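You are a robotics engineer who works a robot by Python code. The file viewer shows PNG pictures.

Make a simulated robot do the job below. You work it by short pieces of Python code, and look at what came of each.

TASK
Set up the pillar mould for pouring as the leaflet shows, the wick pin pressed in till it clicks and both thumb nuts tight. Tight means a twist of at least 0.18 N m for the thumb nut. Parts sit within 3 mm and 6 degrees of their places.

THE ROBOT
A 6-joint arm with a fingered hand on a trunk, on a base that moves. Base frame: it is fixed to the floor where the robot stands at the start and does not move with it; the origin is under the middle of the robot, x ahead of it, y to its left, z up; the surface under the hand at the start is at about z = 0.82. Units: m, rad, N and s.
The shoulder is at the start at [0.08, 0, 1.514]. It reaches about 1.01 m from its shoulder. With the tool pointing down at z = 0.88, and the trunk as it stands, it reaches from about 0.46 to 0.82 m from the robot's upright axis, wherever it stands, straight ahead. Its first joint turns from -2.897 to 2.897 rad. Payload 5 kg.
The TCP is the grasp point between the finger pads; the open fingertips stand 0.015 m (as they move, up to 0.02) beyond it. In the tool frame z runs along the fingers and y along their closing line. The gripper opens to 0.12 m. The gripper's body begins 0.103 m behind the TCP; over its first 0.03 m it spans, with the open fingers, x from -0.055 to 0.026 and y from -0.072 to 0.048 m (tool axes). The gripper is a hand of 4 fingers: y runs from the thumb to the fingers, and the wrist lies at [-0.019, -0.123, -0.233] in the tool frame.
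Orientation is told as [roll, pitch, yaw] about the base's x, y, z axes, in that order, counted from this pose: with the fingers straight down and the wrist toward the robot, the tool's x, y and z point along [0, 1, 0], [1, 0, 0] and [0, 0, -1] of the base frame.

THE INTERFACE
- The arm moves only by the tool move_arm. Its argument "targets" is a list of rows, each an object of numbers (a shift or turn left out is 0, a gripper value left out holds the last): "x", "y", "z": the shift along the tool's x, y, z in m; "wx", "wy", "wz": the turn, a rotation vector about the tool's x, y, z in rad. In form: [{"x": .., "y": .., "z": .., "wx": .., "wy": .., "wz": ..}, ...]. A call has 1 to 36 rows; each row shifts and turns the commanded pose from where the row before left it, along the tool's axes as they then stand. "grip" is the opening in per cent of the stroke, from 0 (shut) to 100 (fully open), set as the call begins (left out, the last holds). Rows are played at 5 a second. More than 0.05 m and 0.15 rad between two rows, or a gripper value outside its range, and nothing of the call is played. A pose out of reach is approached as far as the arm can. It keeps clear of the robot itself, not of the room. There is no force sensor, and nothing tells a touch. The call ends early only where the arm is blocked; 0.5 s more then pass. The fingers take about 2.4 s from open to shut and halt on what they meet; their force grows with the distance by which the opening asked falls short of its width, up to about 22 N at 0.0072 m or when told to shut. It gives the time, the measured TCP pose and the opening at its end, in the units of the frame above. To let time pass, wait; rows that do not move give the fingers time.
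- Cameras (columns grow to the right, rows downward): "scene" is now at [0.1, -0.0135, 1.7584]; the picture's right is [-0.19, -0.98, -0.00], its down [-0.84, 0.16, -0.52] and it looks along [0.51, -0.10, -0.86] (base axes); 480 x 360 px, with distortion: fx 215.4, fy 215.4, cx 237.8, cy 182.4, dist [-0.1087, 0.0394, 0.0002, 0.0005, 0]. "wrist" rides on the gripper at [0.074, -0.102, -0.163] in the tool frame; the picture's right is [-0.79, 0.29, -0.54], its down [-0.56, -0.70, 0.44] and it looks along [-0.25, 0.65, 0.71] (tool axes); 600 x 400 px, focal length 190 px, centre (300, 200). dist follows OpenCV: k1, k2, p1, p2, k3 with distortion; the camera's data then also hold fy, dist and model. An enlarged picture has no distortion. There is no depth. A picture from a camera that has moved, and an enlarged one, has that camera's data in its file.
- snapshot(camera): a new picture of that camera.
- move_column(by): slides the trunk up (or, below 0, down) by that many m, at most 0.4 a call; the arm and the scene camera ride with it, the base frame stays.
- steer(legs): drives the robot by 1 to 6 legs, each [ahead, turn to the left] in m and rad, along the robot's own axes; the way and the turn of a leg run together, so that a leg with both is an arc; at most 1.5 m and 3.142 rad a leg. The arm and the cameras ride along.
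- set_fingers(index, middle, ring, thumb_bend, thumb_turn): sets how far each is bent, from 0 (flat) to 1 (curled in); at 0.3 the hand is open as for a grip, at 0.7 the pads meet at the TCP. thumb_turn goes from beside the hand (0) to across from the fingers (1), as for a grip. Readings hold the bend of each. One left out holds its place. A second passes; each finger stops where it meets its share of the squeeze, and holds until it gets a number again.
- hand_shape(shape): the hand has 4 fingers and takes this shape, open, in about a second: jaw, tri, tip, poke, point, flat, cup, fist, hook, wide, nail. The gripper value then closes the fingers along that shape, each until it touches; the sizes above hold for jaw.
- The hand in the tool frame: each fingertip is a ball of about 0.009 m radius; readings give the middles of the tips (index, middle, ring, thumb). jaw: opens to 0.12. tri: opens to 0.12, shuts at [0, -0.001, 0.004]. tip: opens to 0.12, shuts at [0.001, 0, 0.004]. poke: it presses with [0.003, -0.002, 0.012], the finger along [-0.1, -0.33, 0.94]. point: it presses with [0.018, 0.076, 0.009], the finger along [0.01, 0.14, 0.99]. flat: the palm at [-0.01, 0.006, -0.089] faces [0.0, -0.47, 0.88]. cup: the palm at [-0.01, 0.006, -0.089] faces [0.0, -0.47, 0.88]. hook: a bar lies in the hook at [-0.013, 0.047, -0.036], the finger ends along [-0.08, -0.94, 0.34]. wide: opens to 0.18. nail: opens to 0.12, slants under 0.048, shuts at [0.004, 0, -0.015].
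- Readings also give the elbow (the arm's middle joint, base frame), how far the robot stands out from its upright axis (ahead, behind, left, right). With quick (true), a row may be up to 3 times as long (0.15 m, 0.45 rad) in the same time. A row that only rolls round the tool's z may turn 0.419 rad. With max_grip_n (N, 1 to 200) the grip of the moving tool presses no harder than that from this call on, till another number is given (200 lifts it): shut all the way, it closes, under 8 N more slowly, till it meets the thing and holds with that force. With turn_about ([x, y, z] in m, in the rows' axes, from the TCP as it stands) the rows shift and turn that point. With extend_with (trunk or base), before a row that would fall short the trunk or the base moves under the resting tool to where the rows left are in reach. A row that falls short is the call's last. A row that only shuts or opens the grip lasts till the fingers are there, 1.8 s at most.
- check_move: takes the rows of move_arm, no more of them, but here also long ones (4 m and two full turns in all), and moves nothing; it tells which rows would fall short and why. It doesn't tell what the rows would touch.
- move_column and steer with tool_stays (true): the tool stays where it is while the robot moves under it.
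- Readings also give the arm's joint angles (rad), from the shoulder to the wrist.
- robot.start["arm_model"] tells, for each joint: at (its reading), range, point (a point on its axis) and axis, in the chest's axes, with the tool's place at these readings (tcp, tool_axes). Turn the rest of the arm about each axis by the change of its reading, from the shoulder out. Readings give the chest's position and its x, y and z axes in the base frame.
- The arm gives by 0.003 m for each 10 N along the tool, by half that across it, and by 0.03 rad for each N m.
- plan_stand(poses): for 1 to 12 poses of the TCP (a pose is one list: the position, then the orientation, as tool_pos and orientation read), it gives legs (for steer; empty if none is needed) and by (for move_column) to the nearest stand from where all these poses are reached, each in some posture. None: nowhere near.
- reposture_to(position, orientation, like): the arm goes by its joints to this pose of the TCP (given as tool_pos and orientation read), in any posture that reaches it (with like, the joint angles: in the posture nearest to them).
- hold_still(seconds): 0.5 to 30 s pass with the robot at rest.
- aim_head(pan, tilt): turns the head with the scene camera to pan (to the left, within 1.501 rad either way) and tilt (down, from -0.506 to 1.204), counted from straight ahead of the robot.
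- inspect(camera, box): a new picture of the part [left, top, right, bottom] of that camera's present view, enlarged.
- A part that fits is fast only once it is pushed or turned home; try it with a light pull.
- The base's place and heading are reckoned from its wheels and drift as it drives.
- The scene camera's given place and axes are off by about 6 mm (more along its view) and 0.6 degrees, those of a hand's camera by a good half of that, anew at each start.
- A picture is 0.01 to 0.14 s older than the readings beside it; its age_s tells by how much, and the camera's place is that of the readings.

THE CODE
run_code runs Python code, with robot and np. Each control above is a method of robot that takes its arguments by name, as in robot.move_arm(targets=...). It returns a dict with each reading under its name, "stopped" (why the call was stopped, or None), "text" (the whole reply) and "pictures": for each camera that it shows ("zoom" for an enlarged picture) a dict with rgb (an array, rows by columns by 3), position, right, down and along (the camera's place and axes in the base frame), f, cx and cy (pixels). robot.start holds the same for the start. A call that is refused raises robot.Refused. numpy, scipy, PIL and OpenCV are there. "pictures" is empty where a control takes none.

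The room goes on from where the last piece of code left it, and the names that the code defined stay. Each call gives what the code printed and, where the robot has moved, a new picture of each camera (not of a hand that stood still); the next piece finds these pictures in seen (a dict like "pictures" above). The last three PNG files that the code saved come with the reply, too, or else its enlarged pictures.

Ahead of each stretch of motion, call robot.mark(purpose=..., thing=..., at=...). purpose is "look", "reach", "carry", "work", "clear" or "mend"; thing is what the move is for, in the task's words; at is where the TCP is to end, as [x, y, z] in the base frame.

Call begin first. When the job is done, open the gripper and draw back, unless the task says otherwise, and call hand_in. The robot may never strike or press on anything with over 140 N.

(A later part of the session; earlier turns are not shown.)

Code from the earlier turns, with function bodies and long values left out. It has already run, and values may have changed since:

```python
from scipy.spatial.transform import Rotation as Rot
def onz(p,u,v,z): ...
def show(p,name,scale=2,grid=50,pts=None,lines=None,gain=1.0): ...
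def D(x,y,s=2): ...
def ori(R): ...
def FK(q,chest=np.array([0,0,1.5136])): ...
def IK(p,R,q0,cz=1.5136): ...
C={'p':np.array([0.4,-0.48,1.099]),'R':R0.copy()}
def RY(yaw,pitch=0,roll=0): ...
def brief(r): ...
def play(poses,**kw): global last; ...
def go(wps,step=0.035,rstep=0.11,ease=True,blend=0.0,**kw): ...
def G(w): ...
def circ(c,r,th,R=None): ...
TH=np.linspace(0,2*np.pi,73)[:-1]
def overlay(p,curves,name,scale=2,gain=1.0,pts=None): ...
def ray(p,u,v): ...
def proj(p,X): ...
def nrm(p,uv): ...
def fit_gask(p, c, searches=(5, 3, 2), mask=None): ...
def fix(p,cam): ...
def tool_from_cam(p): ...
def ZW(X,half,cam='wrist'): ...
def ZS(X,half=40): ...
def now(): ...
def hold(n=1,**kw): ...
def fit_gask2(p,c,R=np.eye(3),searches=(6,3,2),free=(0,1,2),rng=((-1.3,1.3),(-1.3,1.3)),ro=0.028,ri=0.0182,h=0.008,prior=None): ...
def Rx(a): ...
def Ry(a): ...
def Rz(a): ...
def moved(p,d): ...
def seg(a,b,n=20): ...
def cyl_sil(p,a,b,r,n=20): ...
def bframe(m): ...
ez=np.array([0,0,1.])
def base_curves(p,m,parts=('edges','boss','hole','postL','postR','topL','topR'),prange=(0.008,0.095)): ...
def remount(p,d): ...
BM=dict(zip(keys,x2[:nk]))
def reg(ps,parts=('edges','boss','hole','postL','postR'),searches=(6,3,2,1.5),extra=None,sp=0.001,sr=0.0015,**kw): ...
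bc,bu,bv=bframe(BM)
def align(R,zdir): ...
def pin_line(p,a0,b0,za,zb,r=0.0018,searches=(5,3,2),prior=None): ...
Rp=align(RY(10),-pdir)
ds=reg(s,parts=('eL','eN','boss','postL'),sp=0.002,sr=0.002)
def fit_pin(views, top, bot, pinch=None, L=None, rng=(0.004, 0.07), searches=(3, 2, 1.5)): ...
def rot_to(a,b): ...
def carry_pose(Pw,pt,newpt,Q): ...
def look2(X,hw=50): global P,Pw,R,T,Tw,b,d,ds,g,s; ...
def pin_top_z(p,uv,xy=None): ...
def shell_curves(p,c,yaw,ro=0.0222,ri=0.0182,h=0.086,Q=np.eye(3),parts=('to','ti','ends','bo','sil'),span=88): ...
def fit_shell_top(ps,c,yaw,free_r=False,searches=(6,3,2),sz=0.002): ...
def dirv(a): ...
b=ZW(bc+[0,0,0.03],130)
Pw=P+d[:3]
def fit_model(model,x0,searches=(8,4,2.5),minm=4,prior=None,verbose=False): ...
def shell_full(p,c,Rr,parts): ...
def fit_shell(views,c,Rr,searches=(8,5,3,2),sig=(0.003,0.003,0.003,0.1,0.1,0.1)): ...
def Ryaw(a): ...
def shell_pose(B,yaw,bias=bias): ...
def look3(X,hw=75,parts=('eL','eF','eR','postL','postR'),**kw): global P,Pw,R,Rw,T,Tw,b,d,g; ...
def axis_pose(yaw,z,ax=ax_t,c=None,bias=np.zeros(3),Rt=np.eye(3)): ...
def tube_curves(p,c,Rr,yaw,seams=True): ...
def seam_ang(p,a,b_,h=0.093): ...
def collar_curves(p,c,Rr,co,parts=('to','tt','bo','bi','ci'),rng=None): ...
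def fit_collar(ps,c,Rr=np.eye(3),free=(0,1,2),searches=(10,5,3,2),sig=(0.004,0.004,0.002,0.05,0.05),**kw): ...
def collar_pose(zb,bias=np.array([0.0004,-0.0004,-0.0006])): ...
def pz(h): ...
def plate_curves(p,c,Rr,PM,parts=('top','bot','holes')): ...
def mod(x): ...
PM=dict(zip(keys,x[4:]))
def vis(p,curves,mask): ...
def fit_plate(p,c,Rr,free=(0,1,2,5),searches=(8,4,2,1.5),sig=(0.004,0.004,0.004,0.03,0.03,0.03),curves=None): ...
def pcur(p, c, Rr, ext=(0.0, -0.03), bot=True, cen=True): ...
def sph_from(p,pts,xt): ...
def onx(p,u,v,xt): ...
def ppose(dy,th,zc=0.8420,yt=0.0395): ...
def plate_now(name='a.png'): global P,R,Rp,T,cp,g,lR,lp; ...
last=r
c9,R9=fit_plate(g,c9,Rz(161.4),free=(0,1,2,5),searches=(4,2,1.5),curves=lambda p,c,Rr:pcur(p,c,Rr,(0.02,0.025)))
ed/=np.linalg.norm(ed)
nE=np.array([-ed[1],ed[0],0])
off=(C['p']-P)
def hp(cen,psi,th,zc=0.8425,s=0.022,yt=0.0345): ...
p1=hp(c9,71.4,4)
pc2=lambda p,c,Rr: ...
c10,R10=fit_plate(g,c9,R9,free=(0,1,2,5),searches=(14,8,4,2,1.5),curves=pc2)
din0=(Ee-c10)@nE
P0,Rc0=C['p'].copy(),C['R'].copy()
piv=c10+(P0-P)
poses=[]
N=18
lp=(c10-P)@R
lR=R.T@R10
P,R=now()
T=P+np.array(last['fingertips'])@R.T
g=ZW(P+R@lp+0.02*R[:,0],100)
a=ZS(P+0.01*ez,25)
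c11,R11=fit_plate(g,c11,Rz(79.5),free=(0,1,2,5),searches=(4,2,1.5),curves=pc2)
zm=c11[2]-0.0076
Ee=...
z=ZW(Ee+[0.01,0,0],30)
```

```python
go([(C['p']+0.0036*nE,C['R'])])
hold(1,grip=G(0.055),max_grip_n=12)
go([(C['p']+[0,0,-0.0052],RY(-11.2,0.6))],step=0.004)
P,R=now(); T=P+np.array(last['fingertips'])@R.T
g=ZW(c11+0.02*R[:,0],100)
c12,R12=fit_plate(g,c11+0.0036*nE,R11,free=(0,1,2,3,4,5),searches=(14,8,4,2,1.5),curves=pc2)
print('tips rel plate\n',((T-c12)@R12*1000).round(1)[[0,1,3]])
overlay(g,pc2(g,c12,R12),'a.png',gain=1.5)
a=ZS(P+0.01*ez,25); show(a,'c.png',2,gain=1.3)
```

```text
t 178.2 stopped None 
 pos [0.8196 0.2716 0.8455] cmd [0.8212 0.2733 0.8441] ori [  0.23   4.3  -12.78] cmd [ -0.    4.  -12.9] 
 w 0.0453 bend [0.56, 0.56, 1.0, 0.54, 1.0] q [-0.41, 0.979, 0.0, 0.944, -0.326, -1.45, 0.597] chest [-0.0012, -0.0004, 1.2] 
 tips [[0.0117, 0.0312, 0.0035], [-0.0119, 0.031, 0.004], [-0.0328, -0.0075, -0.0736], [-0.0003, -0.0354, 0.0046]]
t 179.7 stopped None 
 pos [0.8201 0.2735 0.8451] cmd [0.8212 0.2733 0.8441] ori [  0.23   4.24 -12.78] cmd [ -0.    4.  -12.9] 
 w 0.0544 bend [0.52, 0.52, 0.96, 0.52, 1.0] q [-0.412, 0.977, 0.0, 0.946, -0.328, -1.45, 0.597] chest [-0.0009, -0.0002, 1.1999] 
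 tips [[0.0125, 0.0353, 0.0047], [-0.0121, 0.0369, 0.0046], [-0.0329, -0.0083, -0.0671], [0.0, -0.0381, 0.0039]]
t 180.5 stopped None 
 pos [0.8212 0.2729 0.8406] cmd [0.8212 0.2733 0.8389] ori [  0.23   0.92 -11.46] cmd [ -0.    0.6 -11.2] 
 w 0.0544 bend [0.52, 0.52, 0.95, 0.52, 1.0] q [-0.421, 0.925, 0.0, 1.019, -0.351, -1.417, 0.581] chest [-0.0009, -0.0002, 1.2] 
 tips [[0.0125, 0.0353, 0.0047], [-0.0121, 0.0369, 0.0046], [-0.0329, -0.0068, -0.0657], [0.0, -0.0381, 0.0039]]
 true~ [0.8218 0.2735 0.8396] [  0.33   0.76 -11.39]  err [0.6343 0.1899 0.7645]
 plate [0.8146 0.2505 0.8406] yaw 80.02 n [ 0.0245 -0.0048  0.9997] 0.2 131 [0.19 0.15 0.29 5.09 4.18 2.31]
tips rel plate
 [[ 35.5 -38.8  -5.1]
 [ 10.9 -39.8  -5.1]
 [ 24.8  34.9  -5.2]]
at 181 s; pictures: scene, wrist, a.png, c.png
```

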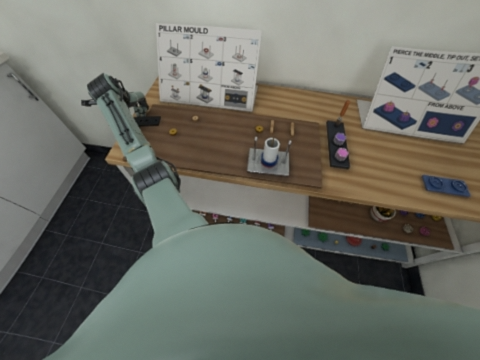

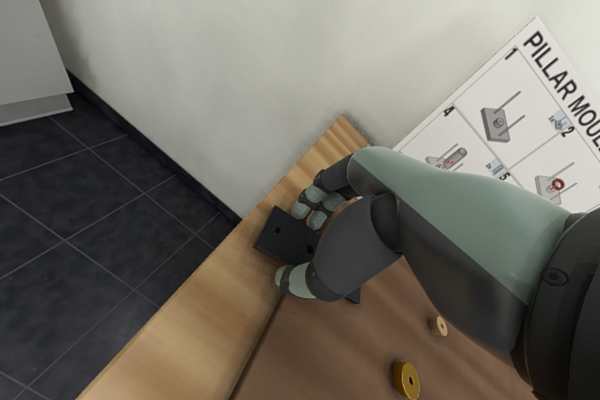

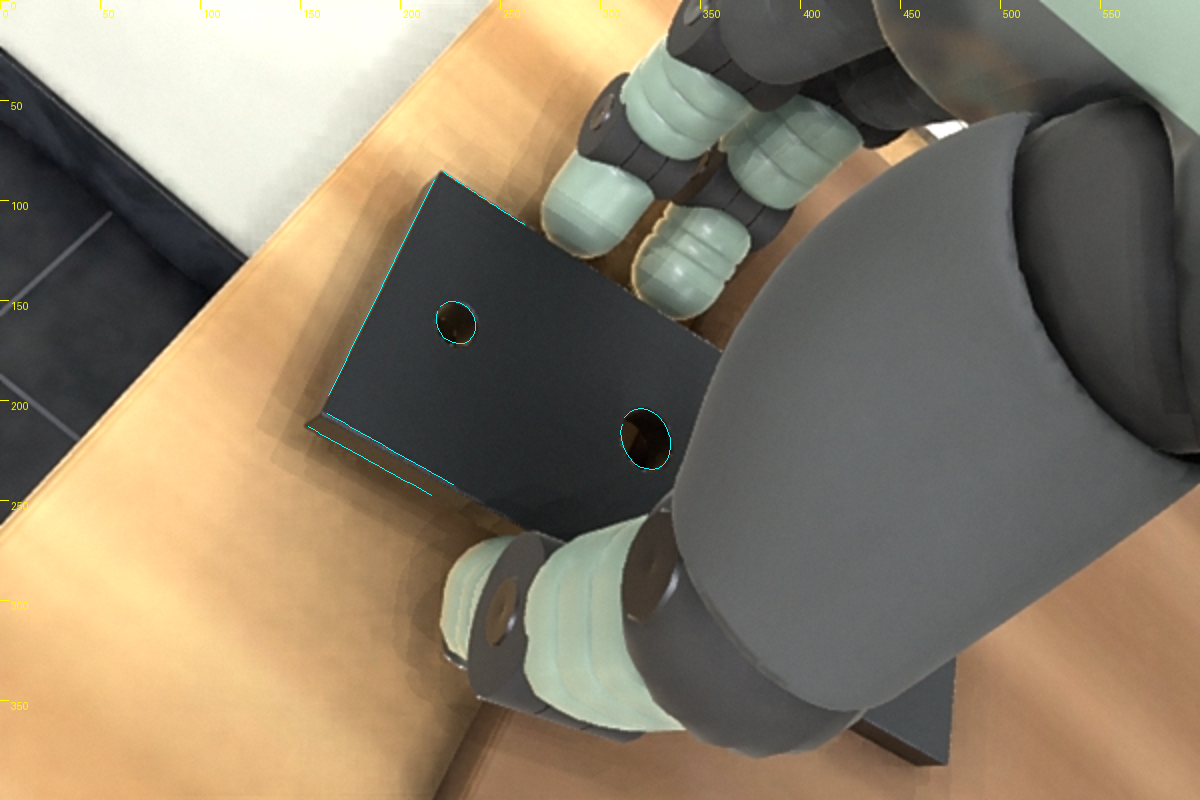

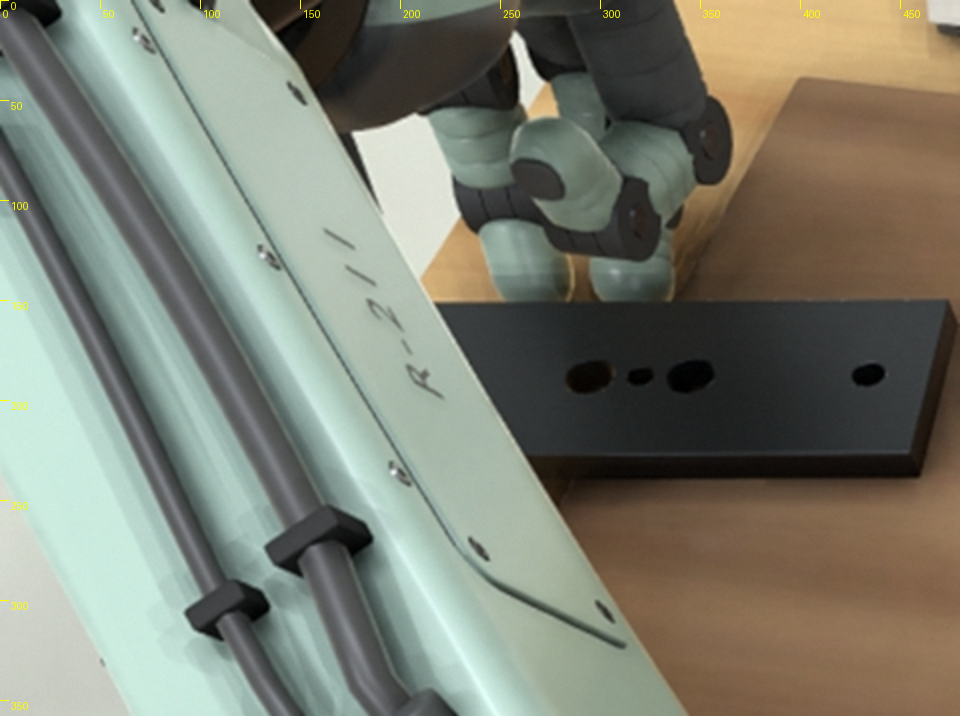

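```python
robot.mark(purpose='carry',thing='top plate',at=[bc[0],bc[1],0.95])
hold(1,grip=G(0.036),max_grip_n=20)
P,R=now(); g=ZW(c12+0.02*R[:,0],100)
c13,R13=fit_plate(g,c12+0.002*R[:,1],R12,free=(0,1,2,3,4,5),searches=(14,8,4,2,1.5),curves=pc2)
lp=(c13-P)@R; lR=R.T@R13; print(lp)
go([(C['p']+[0,0,0.015],C['R'])],step=0.006)
def pc3(p,c,Rr):
    u,v,w=Rr.T; a,b_=PM['a'],PM['b']
    return pc2(p,c,Rr)+[seg(c-a*u+b_*v,c-a*u+(b_-0.022)*v,12)[1:],seg(c-a*u+b_*v,c-(a-0.012)*u+b_*v,8)[1:]]
def plate_now(name='a.png'):
    global P,R,T,g,cp,Rp
    P,R=now(); T=P+np.array(last['fingertips'])@R.T; g=ZW(P+R@lp+0.015*R[:,0],100)
    cp,Rp=fit_plate(g,P+R@lp,R@lR,free=(0,1,2,3,4,5),searches=(12,8,4,2,1.5),curves=pc3)
    print('in tool',((cp-P)@R*1000).round(2),'rot',np.degrees(Rot.from_matrix((R.T@Rp)@lR.T).as_rotvec()).round(2))
    print('tips rel plate\n',((T-cp)@Rp*1000).round(1)[[0,1,3]])
    overlay(g,pc3(g,cp,Rp),name,gain=1.5)
plate_now()
a=ZS(P+0.01*ez,25); show(a,'c.png',2,gain=1.3)
```

```text
t 181.8 stopped None 
 pos [0.8214 0.2729 0.8401] cmd [0.8212 0.2733 0.8389] ori [  0.23   0.92 -11.46] cmd [ -0.    0.6 -11.2] 
 w 0.0449 bend [0.56, 0.56, 0.99, 0.55, 1.0] q [-0.421, 0.927, 0.0, 1.018, -0.349, -1.417, 0.581] chest [-0.0007, -0.0001, 1.1999] 
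 tips [[0.0122, 0.0312, 0.0036], [-0.0107, 0.0314, 0.004], [-0.0331, -0.0083, -0.0722], [-0.0001, -0.0314, 0.0033]]
 true~ [0.8219 0.2735 0.8392] [  0.34   0.82 -11.43]  err [0.7235 0.2039 0.3492]
 plate [0.816  0.2501 0.841 ] yaw 78.67 n [ 0.0317 -0.0068  0.9995] 0.17 128 [0.19 0.15 0.27 5.12 3.84 2.41]
[-0.0241 -0.0011 -0.0019]
t 183.1 stopped None 
 pos [0.8207 0.2734 0.8533] cmd [0.8212 0.2733 0.8539] ori [  0.23   0.97 -11.46] cmd [  0.    0.6 -11.2] 
 w 0.0444 bend [0.56, 0.56, 1.0, 0.55, 1.0] q [-0.419, 0.937, 0.0, 1.037, -0.347, -1.445, 0.571] chest [-0.0007, -0.0001, 1.1999] 
 tips [[0.0122, 0.0312, 0.0036], [-0.0107, 0.0314, 0.004], [-0.0334, -0.0047, -0.0771], [0.0001, -0.0325, 0.0025]]
 true~ [0.8214 0.2731 0.8532] [  0.37   0.87 -11.48]  err [ 0.1932 -0.237  -0.6537]
 plate [0.8147 0.2502 0.8548] yaw 78.94 n [ 0.0418 -0.0722  0.9965] 0.29 155 [0.14 0.18 0.28 3.97 4.02 1.76]
in tool [-23.78  -2.02  -1.72] rot [ 1.25  3.53 -0.4 ]
tips rel plate
 [[ 35.4 -33.8  -6. ]
 [ 12.5 -33.8  -5.1]
 [ 23.9  30.   -6.8]]
at 183 s; pictures: scene, wrist, a.png, c.png
```

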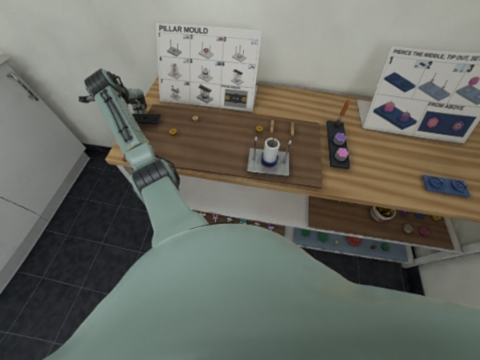

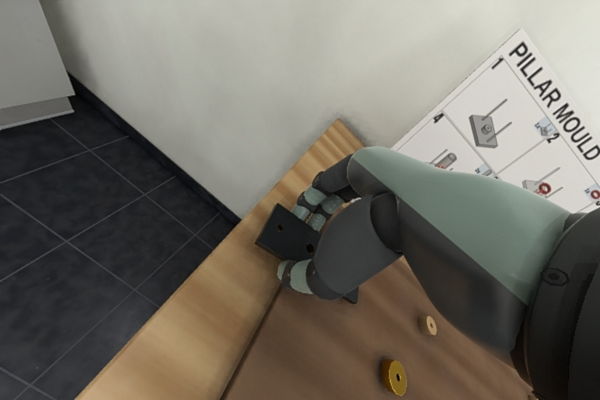

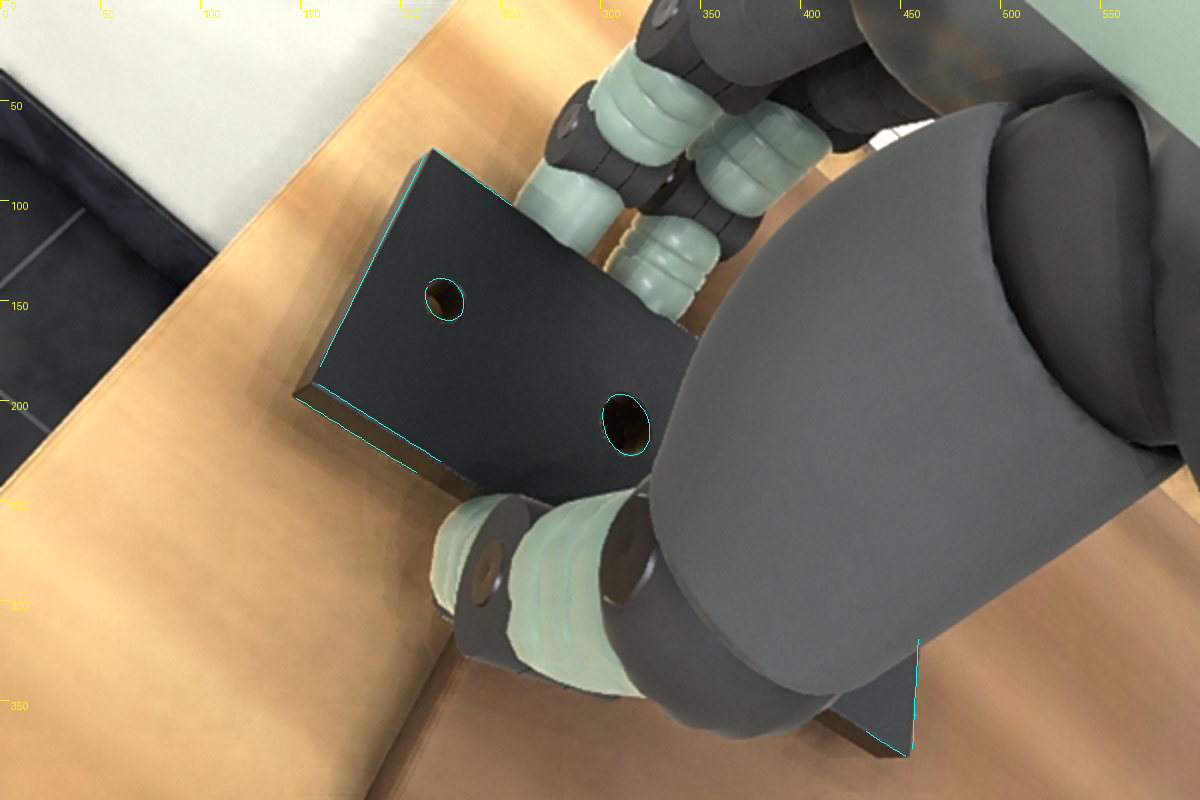

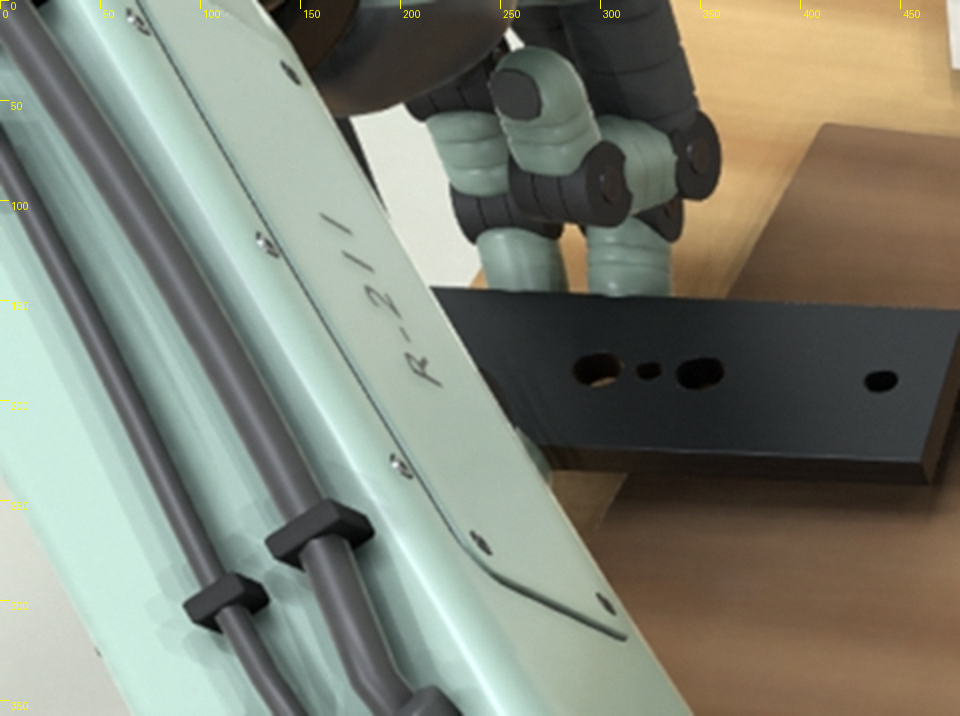

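```python
lp=(cp-P)@R; lR=R.T@Rp
go([(C['p']+[0,0,0.02],C['R'])],step=0.005)
plate_now()
```

```text
t 184.7 stopped None 
 pos [0.8221 0.2739 0.8741] cmd [0.8212 0.2733 0.8739] ori [  0.23   0.97 -11.46] cmd [  0.    0.6 -11.2] 
 w 0.0444 bend [0.56, 0.56, 1.0, 0.55, 1.0] q [-0.419, 0.962, 0.0, 1.049, -0.346, -1.478, 0.559] chest [-0.0007, -0.0001, 1.1999] 
 tips [[0.0122, 0.0312, 0.0036], [-0.0107, 0.0314, 0.004], [-0.0334, -0.0047, -0.0771], [0.0001, -0.0325, 0.0025]]
 true~ [0.8234 0.274  0.8735] [  0.41   0.86 -11.37]  err [ 2.2139  0.7311 -0.3981]
 plate [0.8178 0.2499 0.873 ] yaw 78.71 n [-0.0077 -0.037   0.9991] 0.14 155 [0.11 0.11 0.19 3.04 3.28 1.25]
in tool [-24.81  -0.74   0.28] rot [-3.16 -1.47  0.49]
tips rel plate
 [[ 36.8 -32.   -4.9]
 [ 13.9 -32.1  -4.6]
 [ 24.9  31.7  -2.5]]
at 185 s; pictures: scene, wrist, a.png
```

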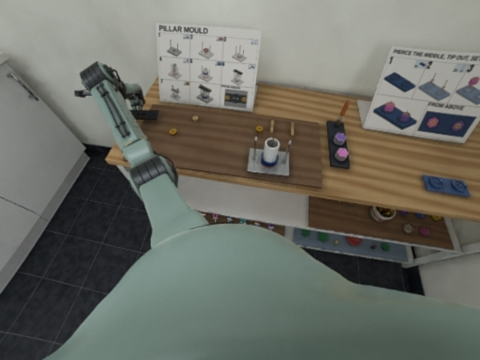

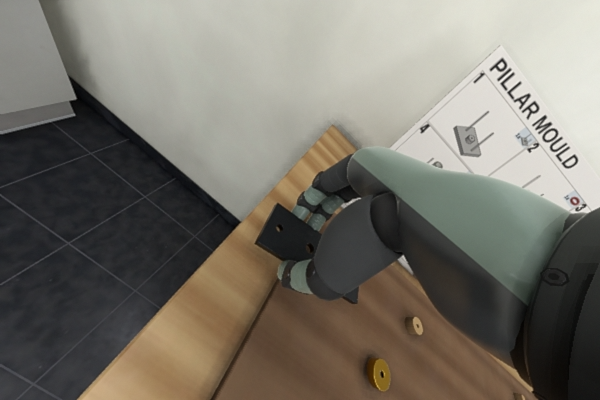

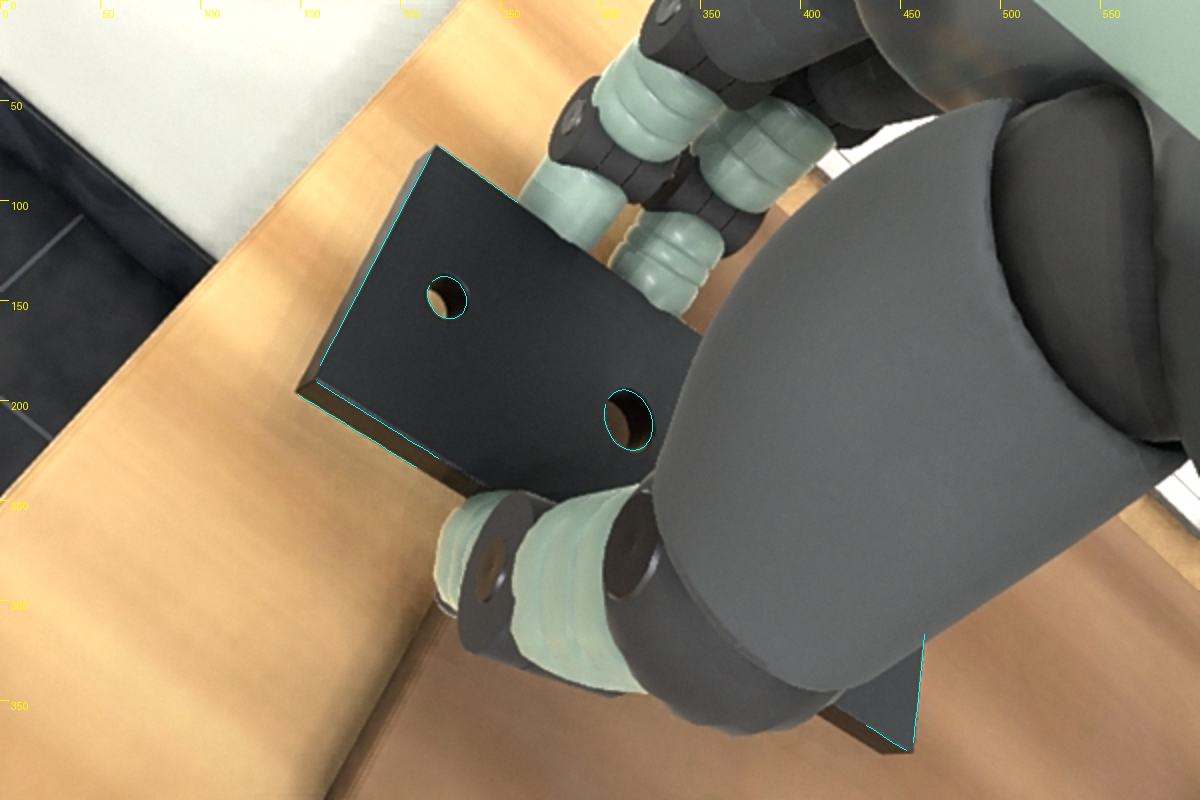

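```python
def pc4(p,c,Rr):
    u,v,w=Rr.T; a,b_=PM['a'],PM['b']
    return pc3(p,c,Rr)+[seg(c+a*u-b_*v,c+a*u+b_*v,20)[1:-1]-PM['t']*w, seg(c-a*u+b_*v,c-(a-0.012)*u+b_*v,8)[1:]-PM['t']*w]
g=ZW(cp+0.015*R[:,0],84)
cp,Rp=fit_plate(g,cp,Rp,free=(0,1,2,3,4,5),searches=(5,3,2,1.5),curves=pc4)
overlay(g,pc4(g,cp,Rp),'a.png',gain=1.8)
lp=(cp-P)@R; lR=R.T@Rp; print(lp,lR)
qq=np.array(last['joint angles'])
tp=np.r_[bc[:2]+0.024*bu[:2],1.0]
for cz in (1.33,1.4,1.46):
    q_=qq.copy(); print(cz)
    for s_ in (0,.25,.5,.75,1):
        p0=np.r_[C['p'][:2],C['p'][2]+cz-1.2]
        q_,e=IK(p0+(tp-p0)*s_,RY(-11.2-6.5*s_),q_,cz); print('  ',q_.round(2),round(e*1000,1),FK(q_,np.array([0,0,cz]))[2][3].round(2))
    q_,e=IK(tp-[0,0,0.05],RY(-17.7),q_,cz); print('  ',q_.round(2),round(e*1000,1))
```

```text
plate [0.8177 0.25   0.8733] yaw 78.83 n [-0.0031 -0.0412  0.999 ] 0.15 166 [0.09 0.07 0.14 2.13 2.4  1.1 ]
[-0.0247 -0.0008 -0.    ] [[ 0.9995 -0.0042 -0.0339]
 [-0.0041 -1.     -0.0098]
 [-0.0335  0.0102 -0.9992]]
1.33
   [-0.42  0.95  0.    1.07 -0.36 -1.48  0.55] 0.0 [0.4  0.15 1.12]
   [-0.3   0.69  0.    1.61 -0.31 -1.71  0.39] 0.0 [0.35 0.09 1.04]
   [-0.13  0.5   0.    1.97 -0.24 -1.85  0.24] 0.0 [0.31 0.03 0.99]
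   [ 0.12  0.37  0.    2.21 -0.1  -1.95  0.09] 0.0 [ 0.26 -0.02  0.97]
   [ 0.45  0.3   0.    2.34  0.1  -2.   -0.08] 0.0 [ 0.22 -0.07  0.95]
   [ 0.45  0.19  0.    2.29  0.09 -1.84 -0.09] 0.0
1.4
   [-0.42  0.95  0.    1.07 -0.36 -1.48  0.55] 0.0 [0.4  0.15 1.19]
   [-0.3   0.66  0.    1.6  -0.31 -1.68  0.4 ] 0.0 [0.35 0.08 1.1 ]
   [-0.13  0.45  0.    1.94 -0.23 -1.77  0.26] 0.0 [0.29 0.03 1.05]
   [ 0.12  0.27  0.    2.16 -0.1  -1.79  0.11] 0.0 [ 0.22 -0.02  1.02]
   [ 0.45  0.15  0.    2.26  0.09 -1.78 -0.1 ] 0.0 [ 0.17 -0.04  1.  ]
   [ 0.45  0.07  0.    2.19  0.09 -1.62 -0.11] 0.0
1.46
   [-0.42  0.95  0.    1.07 -0.36 -1.48  0.55] 0.0 [0.4  0.15 1.25]
   [-0.3   0.64  0.    1.58 -0.31 -1.64  0.41] 0.0 [0.34 0.08 1.16]
   [-0.13  0.4   0.    1.91 -0.23 -1.69  0.28] 0.0 [0.27 0.03 1.1 ]
   [ 0.12  0.2   0.    2.11 -0.1  -1.66  0.12] 0.0 [ 0.2  -0.01  1.07]
   [ 0.45  0.06  0.    2.17  0.09 -1.59 -0.11] 0.0 [ 0.14 -0.03  1.06]
   [ 0.45 -0.    0.    2.07  0.09 -1.43 -0.13] 0.0
at 185 s; pictures: a.png
```

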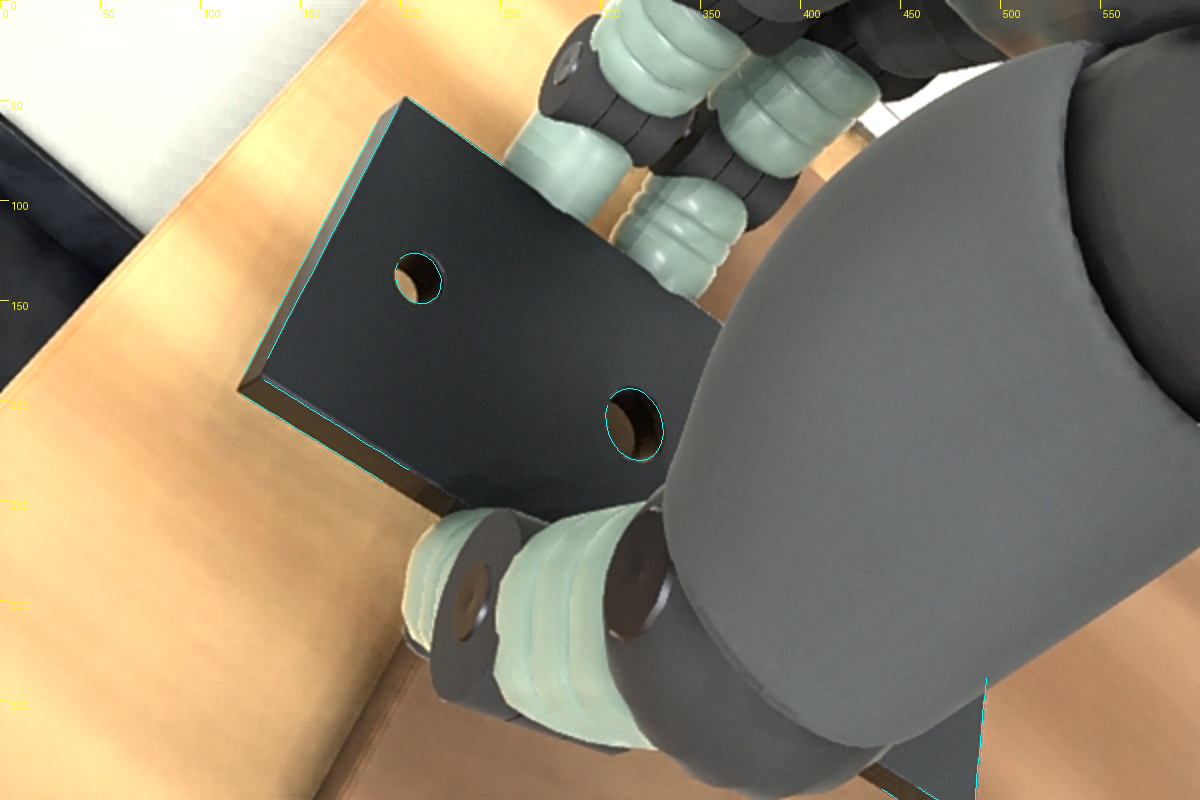

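```python
Rgoal=Rz(np.degrees(BM['yaw']))
Rh=Rgoal@lR.T          # hand orientation that levels the plate
ptop=np.r_[bc[:2],0.992]; Ph=ptop-Rh@lp
print(Ph,np.degrees(ori(Rh)))
robot.mark(purpose='carry',thing='top plate',at=list(Ph-[0,0,0.0435]))
r=robot.move_column(by=0.24); last=r; C['p']=C['p']+[0,0,0.24]; brief(r)
go([(Ph+[0.02,0.03,0.03],Rh),(Ph,Rh)],step=0.028,blend=0.03)
look3(Ph-0.02*bu,100,parts=('eL','eN','postL'))
overlay(b,base_curves(b,BM),'b.png')
a=ZS(bc+[0,0,0.11],40); show(a,'c.png',2,gain=1.3)
```

```text
[ 0.523  -0.1738  0.9911] [ -1.9342   0.57   -17.9191]
t 188.6 stopped None 
 pos [0.8234 0.2734 1.1138] cmd [0.8212 0.2733 1.1139] ori [  0.     0.92 -11.46] cmd [  0.    0.6 -11.2] 
 w 0.0444 bend [0.56, 0.56, 1.0, 0.55, 1.0] q [-0.421, 0.967, 0.0, 1.044, -0.353, -1.48, 0.555] chest [0.0006, 0.0015, 1.4379] 
 tips [[0.0122, 0.0312, 0.0036], [-0.0107, 0.0314, 0.004], [-0.0334, -0.0047, -0.0771], [0.0001, -0.0325, 0.0025]]
t 193.3 stopped None 
 pos [ 0.524  -0.1726  0.9914] cmd [ 0.523  -0.1738  0.9911] ori [ -1.83   0.69 -17.82] cmd [ -1.93   0.57 -17.92] 
 w 0.0444 bend [0.56, 0.56, 1.0, 0.55, 1.0] q [0.426, 0.086, 0.0, 2.189, 0.042, -1.642, -0.11] chest [-0.0001, -0.001, 1.4378] 
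 tips [[0.0122, 0.0302, 0.0032], [-0.0118, 0.0308, 0.0044], [-0.0334, -0.0047, -0.0771], [0.0001, -0.0325, 0.0025]]
 true~ [ 0.5241 -0.1734  0.9903] [ -1.87   0.74 -17.89]  err [ 1.1068  0.4533 -0.8528]
 reg [-0.58 -1.15 -0.48 -0.19 -0.19  0.79] 0.18 93
 Pw-cmd [ 0.64 -0.67 -1.3 ]
at 193 s; pictures: scene, wrist, b.png, c.png
```

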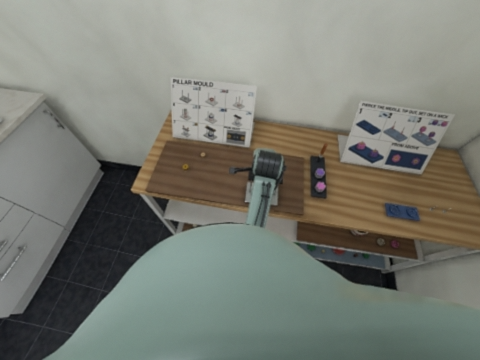

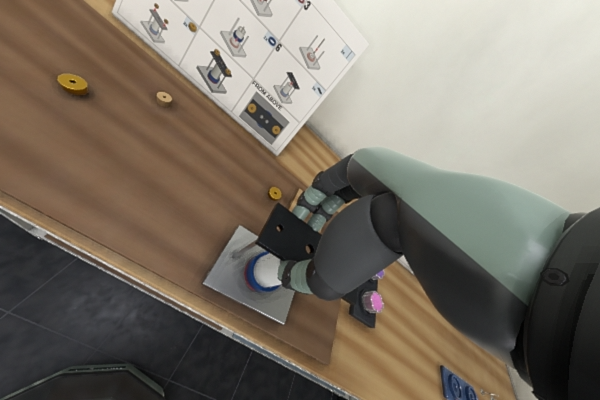

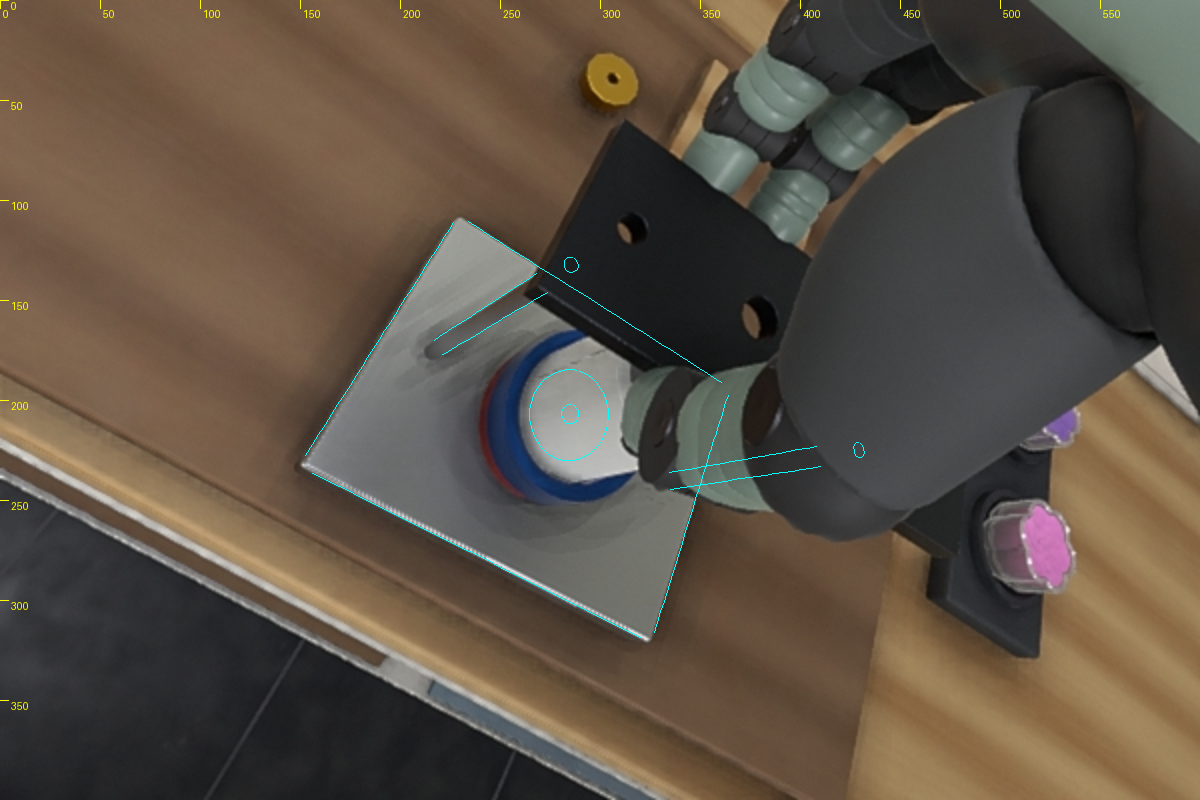

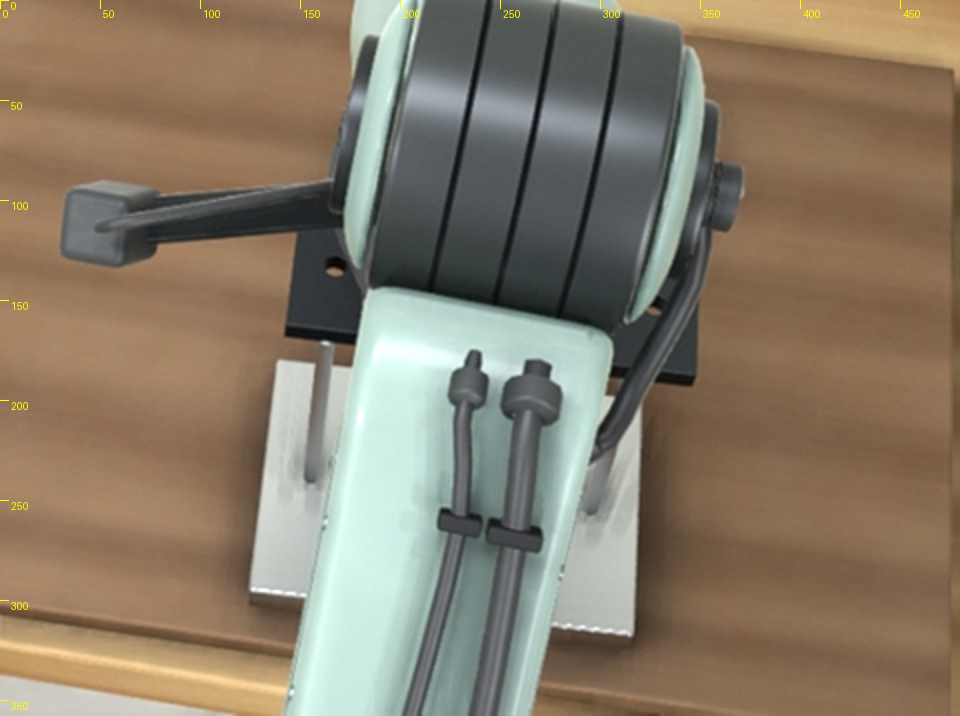

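```python
def base_extra(p):
    c,u,v=bframe(BM); a,b_=BM['a'],BM['b']
    return [seg(c-a*u-b_*v,c-a*u-(b_-0.05)*v,14)[1:], seg(c+a*u+b_*v,c+(a-0.03)*u+b_*v,10)[1:]]
def sc_base(p):
    c,u,v=bframe(BM); a,b_=BM['a'],BM['b']
    return [seg(c+a*u-b_*v,c+a*u+0.04*v,20)[1:],seg(c-a*u-b_*v,c-a*u+0.04*v,20)[1:],seg(c+a*u-b_*v,c+(a-0.015)*u-b_*v,6)[1:],seg(c-a*u-b_*v,c-(a-0.026)*u-b_*v,10)[1:]]+cyl_sil(p,c+BM['s']*u+0.008*ez,c+BM['s']*u+0.075*ez,BM['rp'])+cyl_sil(p,c-BM['s']*u+0.005*ez,c-BM['s']*u+0.025*ez,BM['rp'])
def sc_plate(p,c,Rr):
    u,v,w=Rr.T; a,b_=PM['a'],PM['b']; t=PM['t']*w
    return [seg(c+a*u+b_*v,c+a*u-0.015*v,14)[1:],seg(c-a*u+b_*v,c-a*u+0.005*v,8)[1:],seg(c+a*u+b_*v,c+(a-0.02)*u+b_*v,8)[1:]-t,seg(c-a*u+b_*v,c-(a-0.014)*u+b_*v,6)[1:]-t,circ(c+PM['s']*u,PM['rh'],TH[::4],Rr)]
def look_plate(top=0.085,scene=True):
    global cp,Rp,a,ds
    look3(C['p']-0.012*bu,92,parts=('eL','eN','postL'),extra=base_extra,prange=(0.008,top))
    cp,Rp=fit_plate(g,Pw+Rw@lp,Rw@lR,free=(0,1,2,3,4,5),searches=(6,3,2,1.5),curves=pc4)
    rep(cp,Rp); print(' in tool',((cp-Pw)@Rw*1000).round(2),np.degrees(Rot.from_matrix((Rw.T@Rp)@lR.T).as_rotvec()).round(2))
    overlay(g,pc4(g,cp,Rp)+base_curves(g,BM,('eL','eN','postL','topL')),'a.png',gain=1.8)
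    if scene:
        a=ZS(bc+[0,0,0.08],36); ds=reg(a,parts=(),extra=sc_base,searches=(8,4,2,1.5),sp=0.002,sr=0.002); a=moved(a,ds)
        overlay(a,sc_base(a)+sc_plate(a,cp,Rp),'c.png',gain=1.6)
def rep(cp,Rp):
    B=np.array([bu,bv,ez]).T
    for nm,s_ in (('L',1),('C',0),('R',-1)):
        h=cp+s_*PM['s']*Rp[:,0]-0.0076*Rp[:,2]; print(' ',nm,'hole bottom - post (u,v), z',((h-bc-s_*BM['s']*bu)@B*1000).round(2))
look_plate()
cj,Rj=fit_plate([g,a],cp,Rp,free=(0,1,2,3,4,5),searches=(4,2,1.5),curves=[pc4,sc_plate]); rep(cj,Rj)
```

```text
true~ [ 0.5241 -0.1734  0.9903] [ -1.87   0.74 -17.89]  err [ 1.1068  0.4533 -0.8528]
 reg [-0.69 -1.07  0.3  -0.45  0.16  1.48] 0.17 116
 Pw-cmd [ 0.55 -0.58 -0.52]
 plate [ 0.5146 -0.1978  0.9919] yaw 71.68 n [-0.0016  0.006   0.9997] 0.34 179 [0.09 0.12 0.19 3.66 3.07 1.39]
  L hole bottom - post (u,v), z [ -0.73   0.89 135.66]
  C hole bottom - post (u,v), z [ -0.73   0.3  135.95]
  R hole bottom - post (u,v), z [ -0.73  -0.29 136.24]
 in tool [-24.97  -1.33  -0.39] [-0.34 -0.34  0.77]
 reg [ 0.26  0.34  0.27 -0.91  0.04  1.45] 0.14 125
 plate [ 0.5146 -0.1978  0.9918] yaw 71.69 n [-0.001   0.0046  0.9997] 0.39 228 [0.07 0.08 0.14 2.85 2.54 1.17]
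  L hole bottom - post (u,v), z [ -0.72   0.86 135.71]
  C hole bottom - post (u,v), z [ -0.72   0.29 135.94]
  R hole bottom - post (u,v), z [ -0.72  -0.29 136.17]
at 193 s; pictures: a.png, c.png
```

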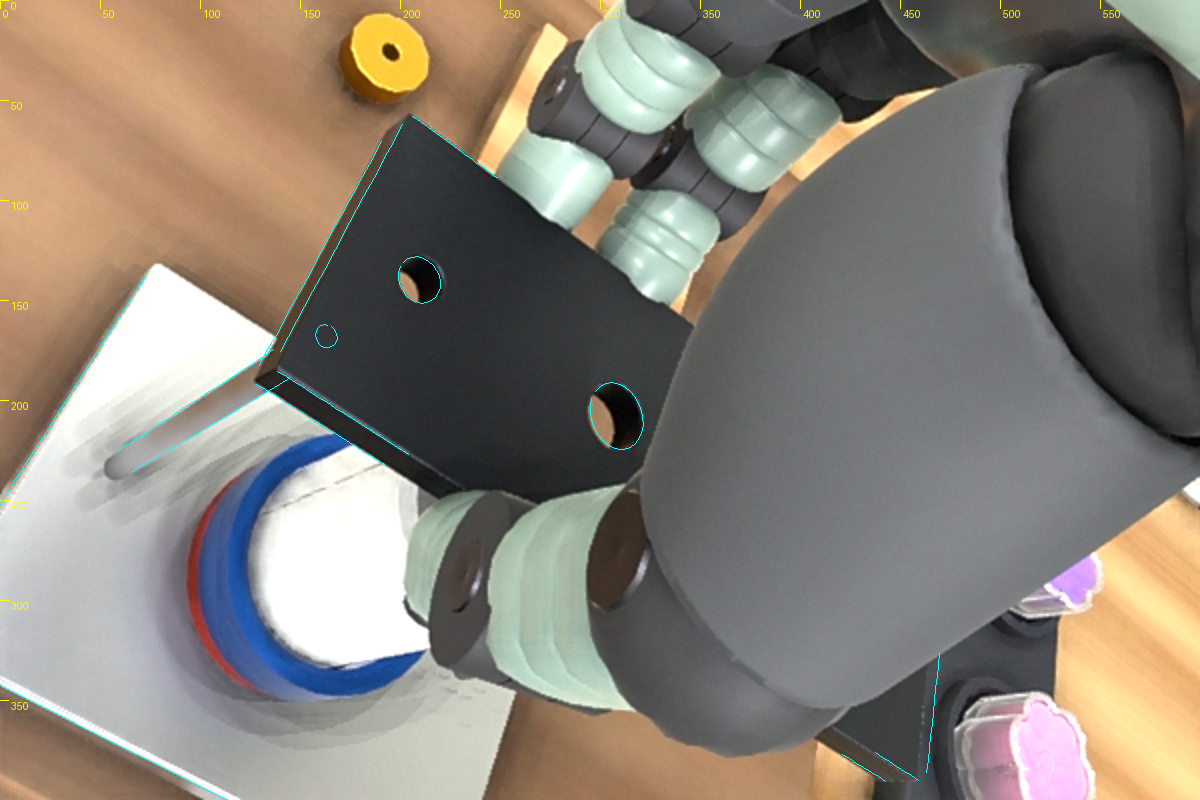

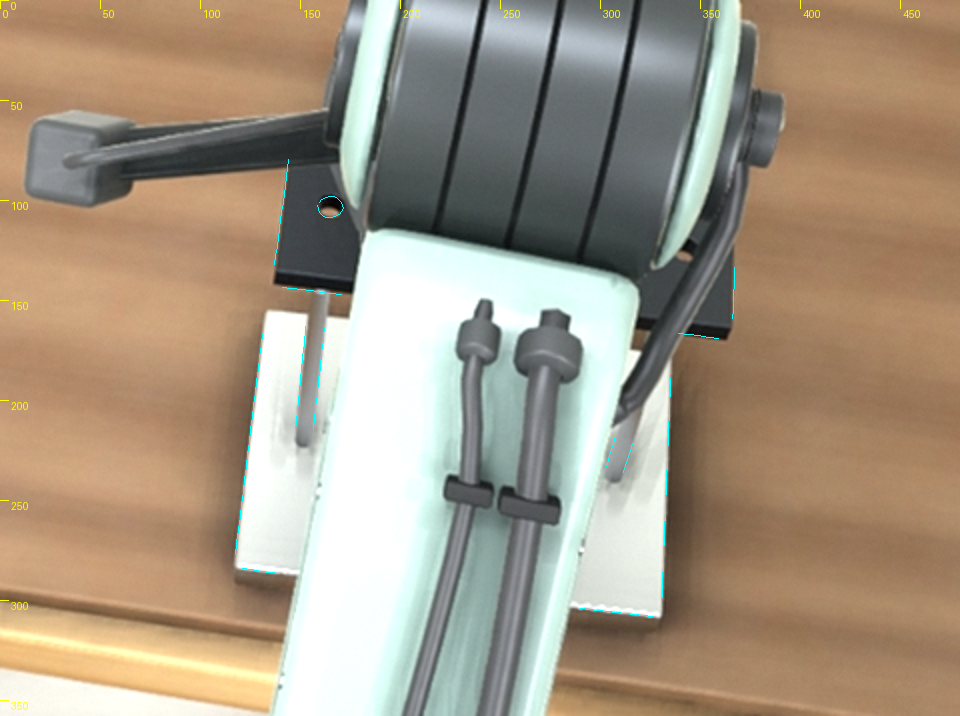

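```python
def plate_to(h,k=1.0,ky=1.0):
    # h: plate bottom above the base plate
    Q=Rot.from_rotvec(ky*Rot.from_matrix(Rgoal@Rp.T).as_rotvec()).as_matrix()
    new=np.r_[cp[:2]+k*(bc[:2]-cp[:2]),bc[2]+h+0.0076]
    return carry_pose(Pw,cp,new,Q)
go([plate_to(0.1188,1,0.8)],step=0.008)
look_plate(0.075)
```

```text
t 194.4 stopped None 
 pos [ 0.5227 -0.1732  0.9736] cmd [ 0.5227 -0.173   0.9741] ori [ -1.38   0.92 -17.36] cmd [ -1.69   0.73 -17.41] 
 w 0.0444 bend [0.56, 0.56, 1.0, 0.55, 1.0] q [0.431, 0.063, 0.0, 2.159, 0.056, -1.592, -0.117] chest [-0.0, -0.001, 1.4377] 
 tips [[0.0122, 0.0302, 0.0032], [-0.0118, 0.0308, 0.0044], [-0.0334, -0.0047, -0.0771], [0.0001, -0.0325, 0.0025]]
 true~ [ 0.5246 -0.1733  0.9736] [ -1.36   0.78 -17.42]  err [ 1.9318 -0.2806 -0.4755]
 reg [-1.55 -0.03 -0.02 -0.6   1.13  1.53] 0.21 115
 Pw-cmd [ 0.36 -0.3  -0.51]
 plate [ 0.5148 -0.1969  0.9733] yaw 72.5 n [-0.0119 -0.0233  0.9995] 0.22 180 [0.07 0.1  0.15 2.63 2.42 1.1 ]
  L hole bottom - post (u,v), z [  0.32   0.03 118.7 ]
  C hole bottom - post (u,v), z [  0.34   0.18 117.39]
  R hole bottom - post (u,v), z [  0.35   0.33 116.07]
 in tool [-25.01  -0.88   0.92] [-0.5   0.95  0.4 ]
 reg [ 0.41  0.29 -0.03 -1.01  0.14  1.74] 0.15 132
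at 194 s; pictures: scene, wrist, a.png, c.png
```

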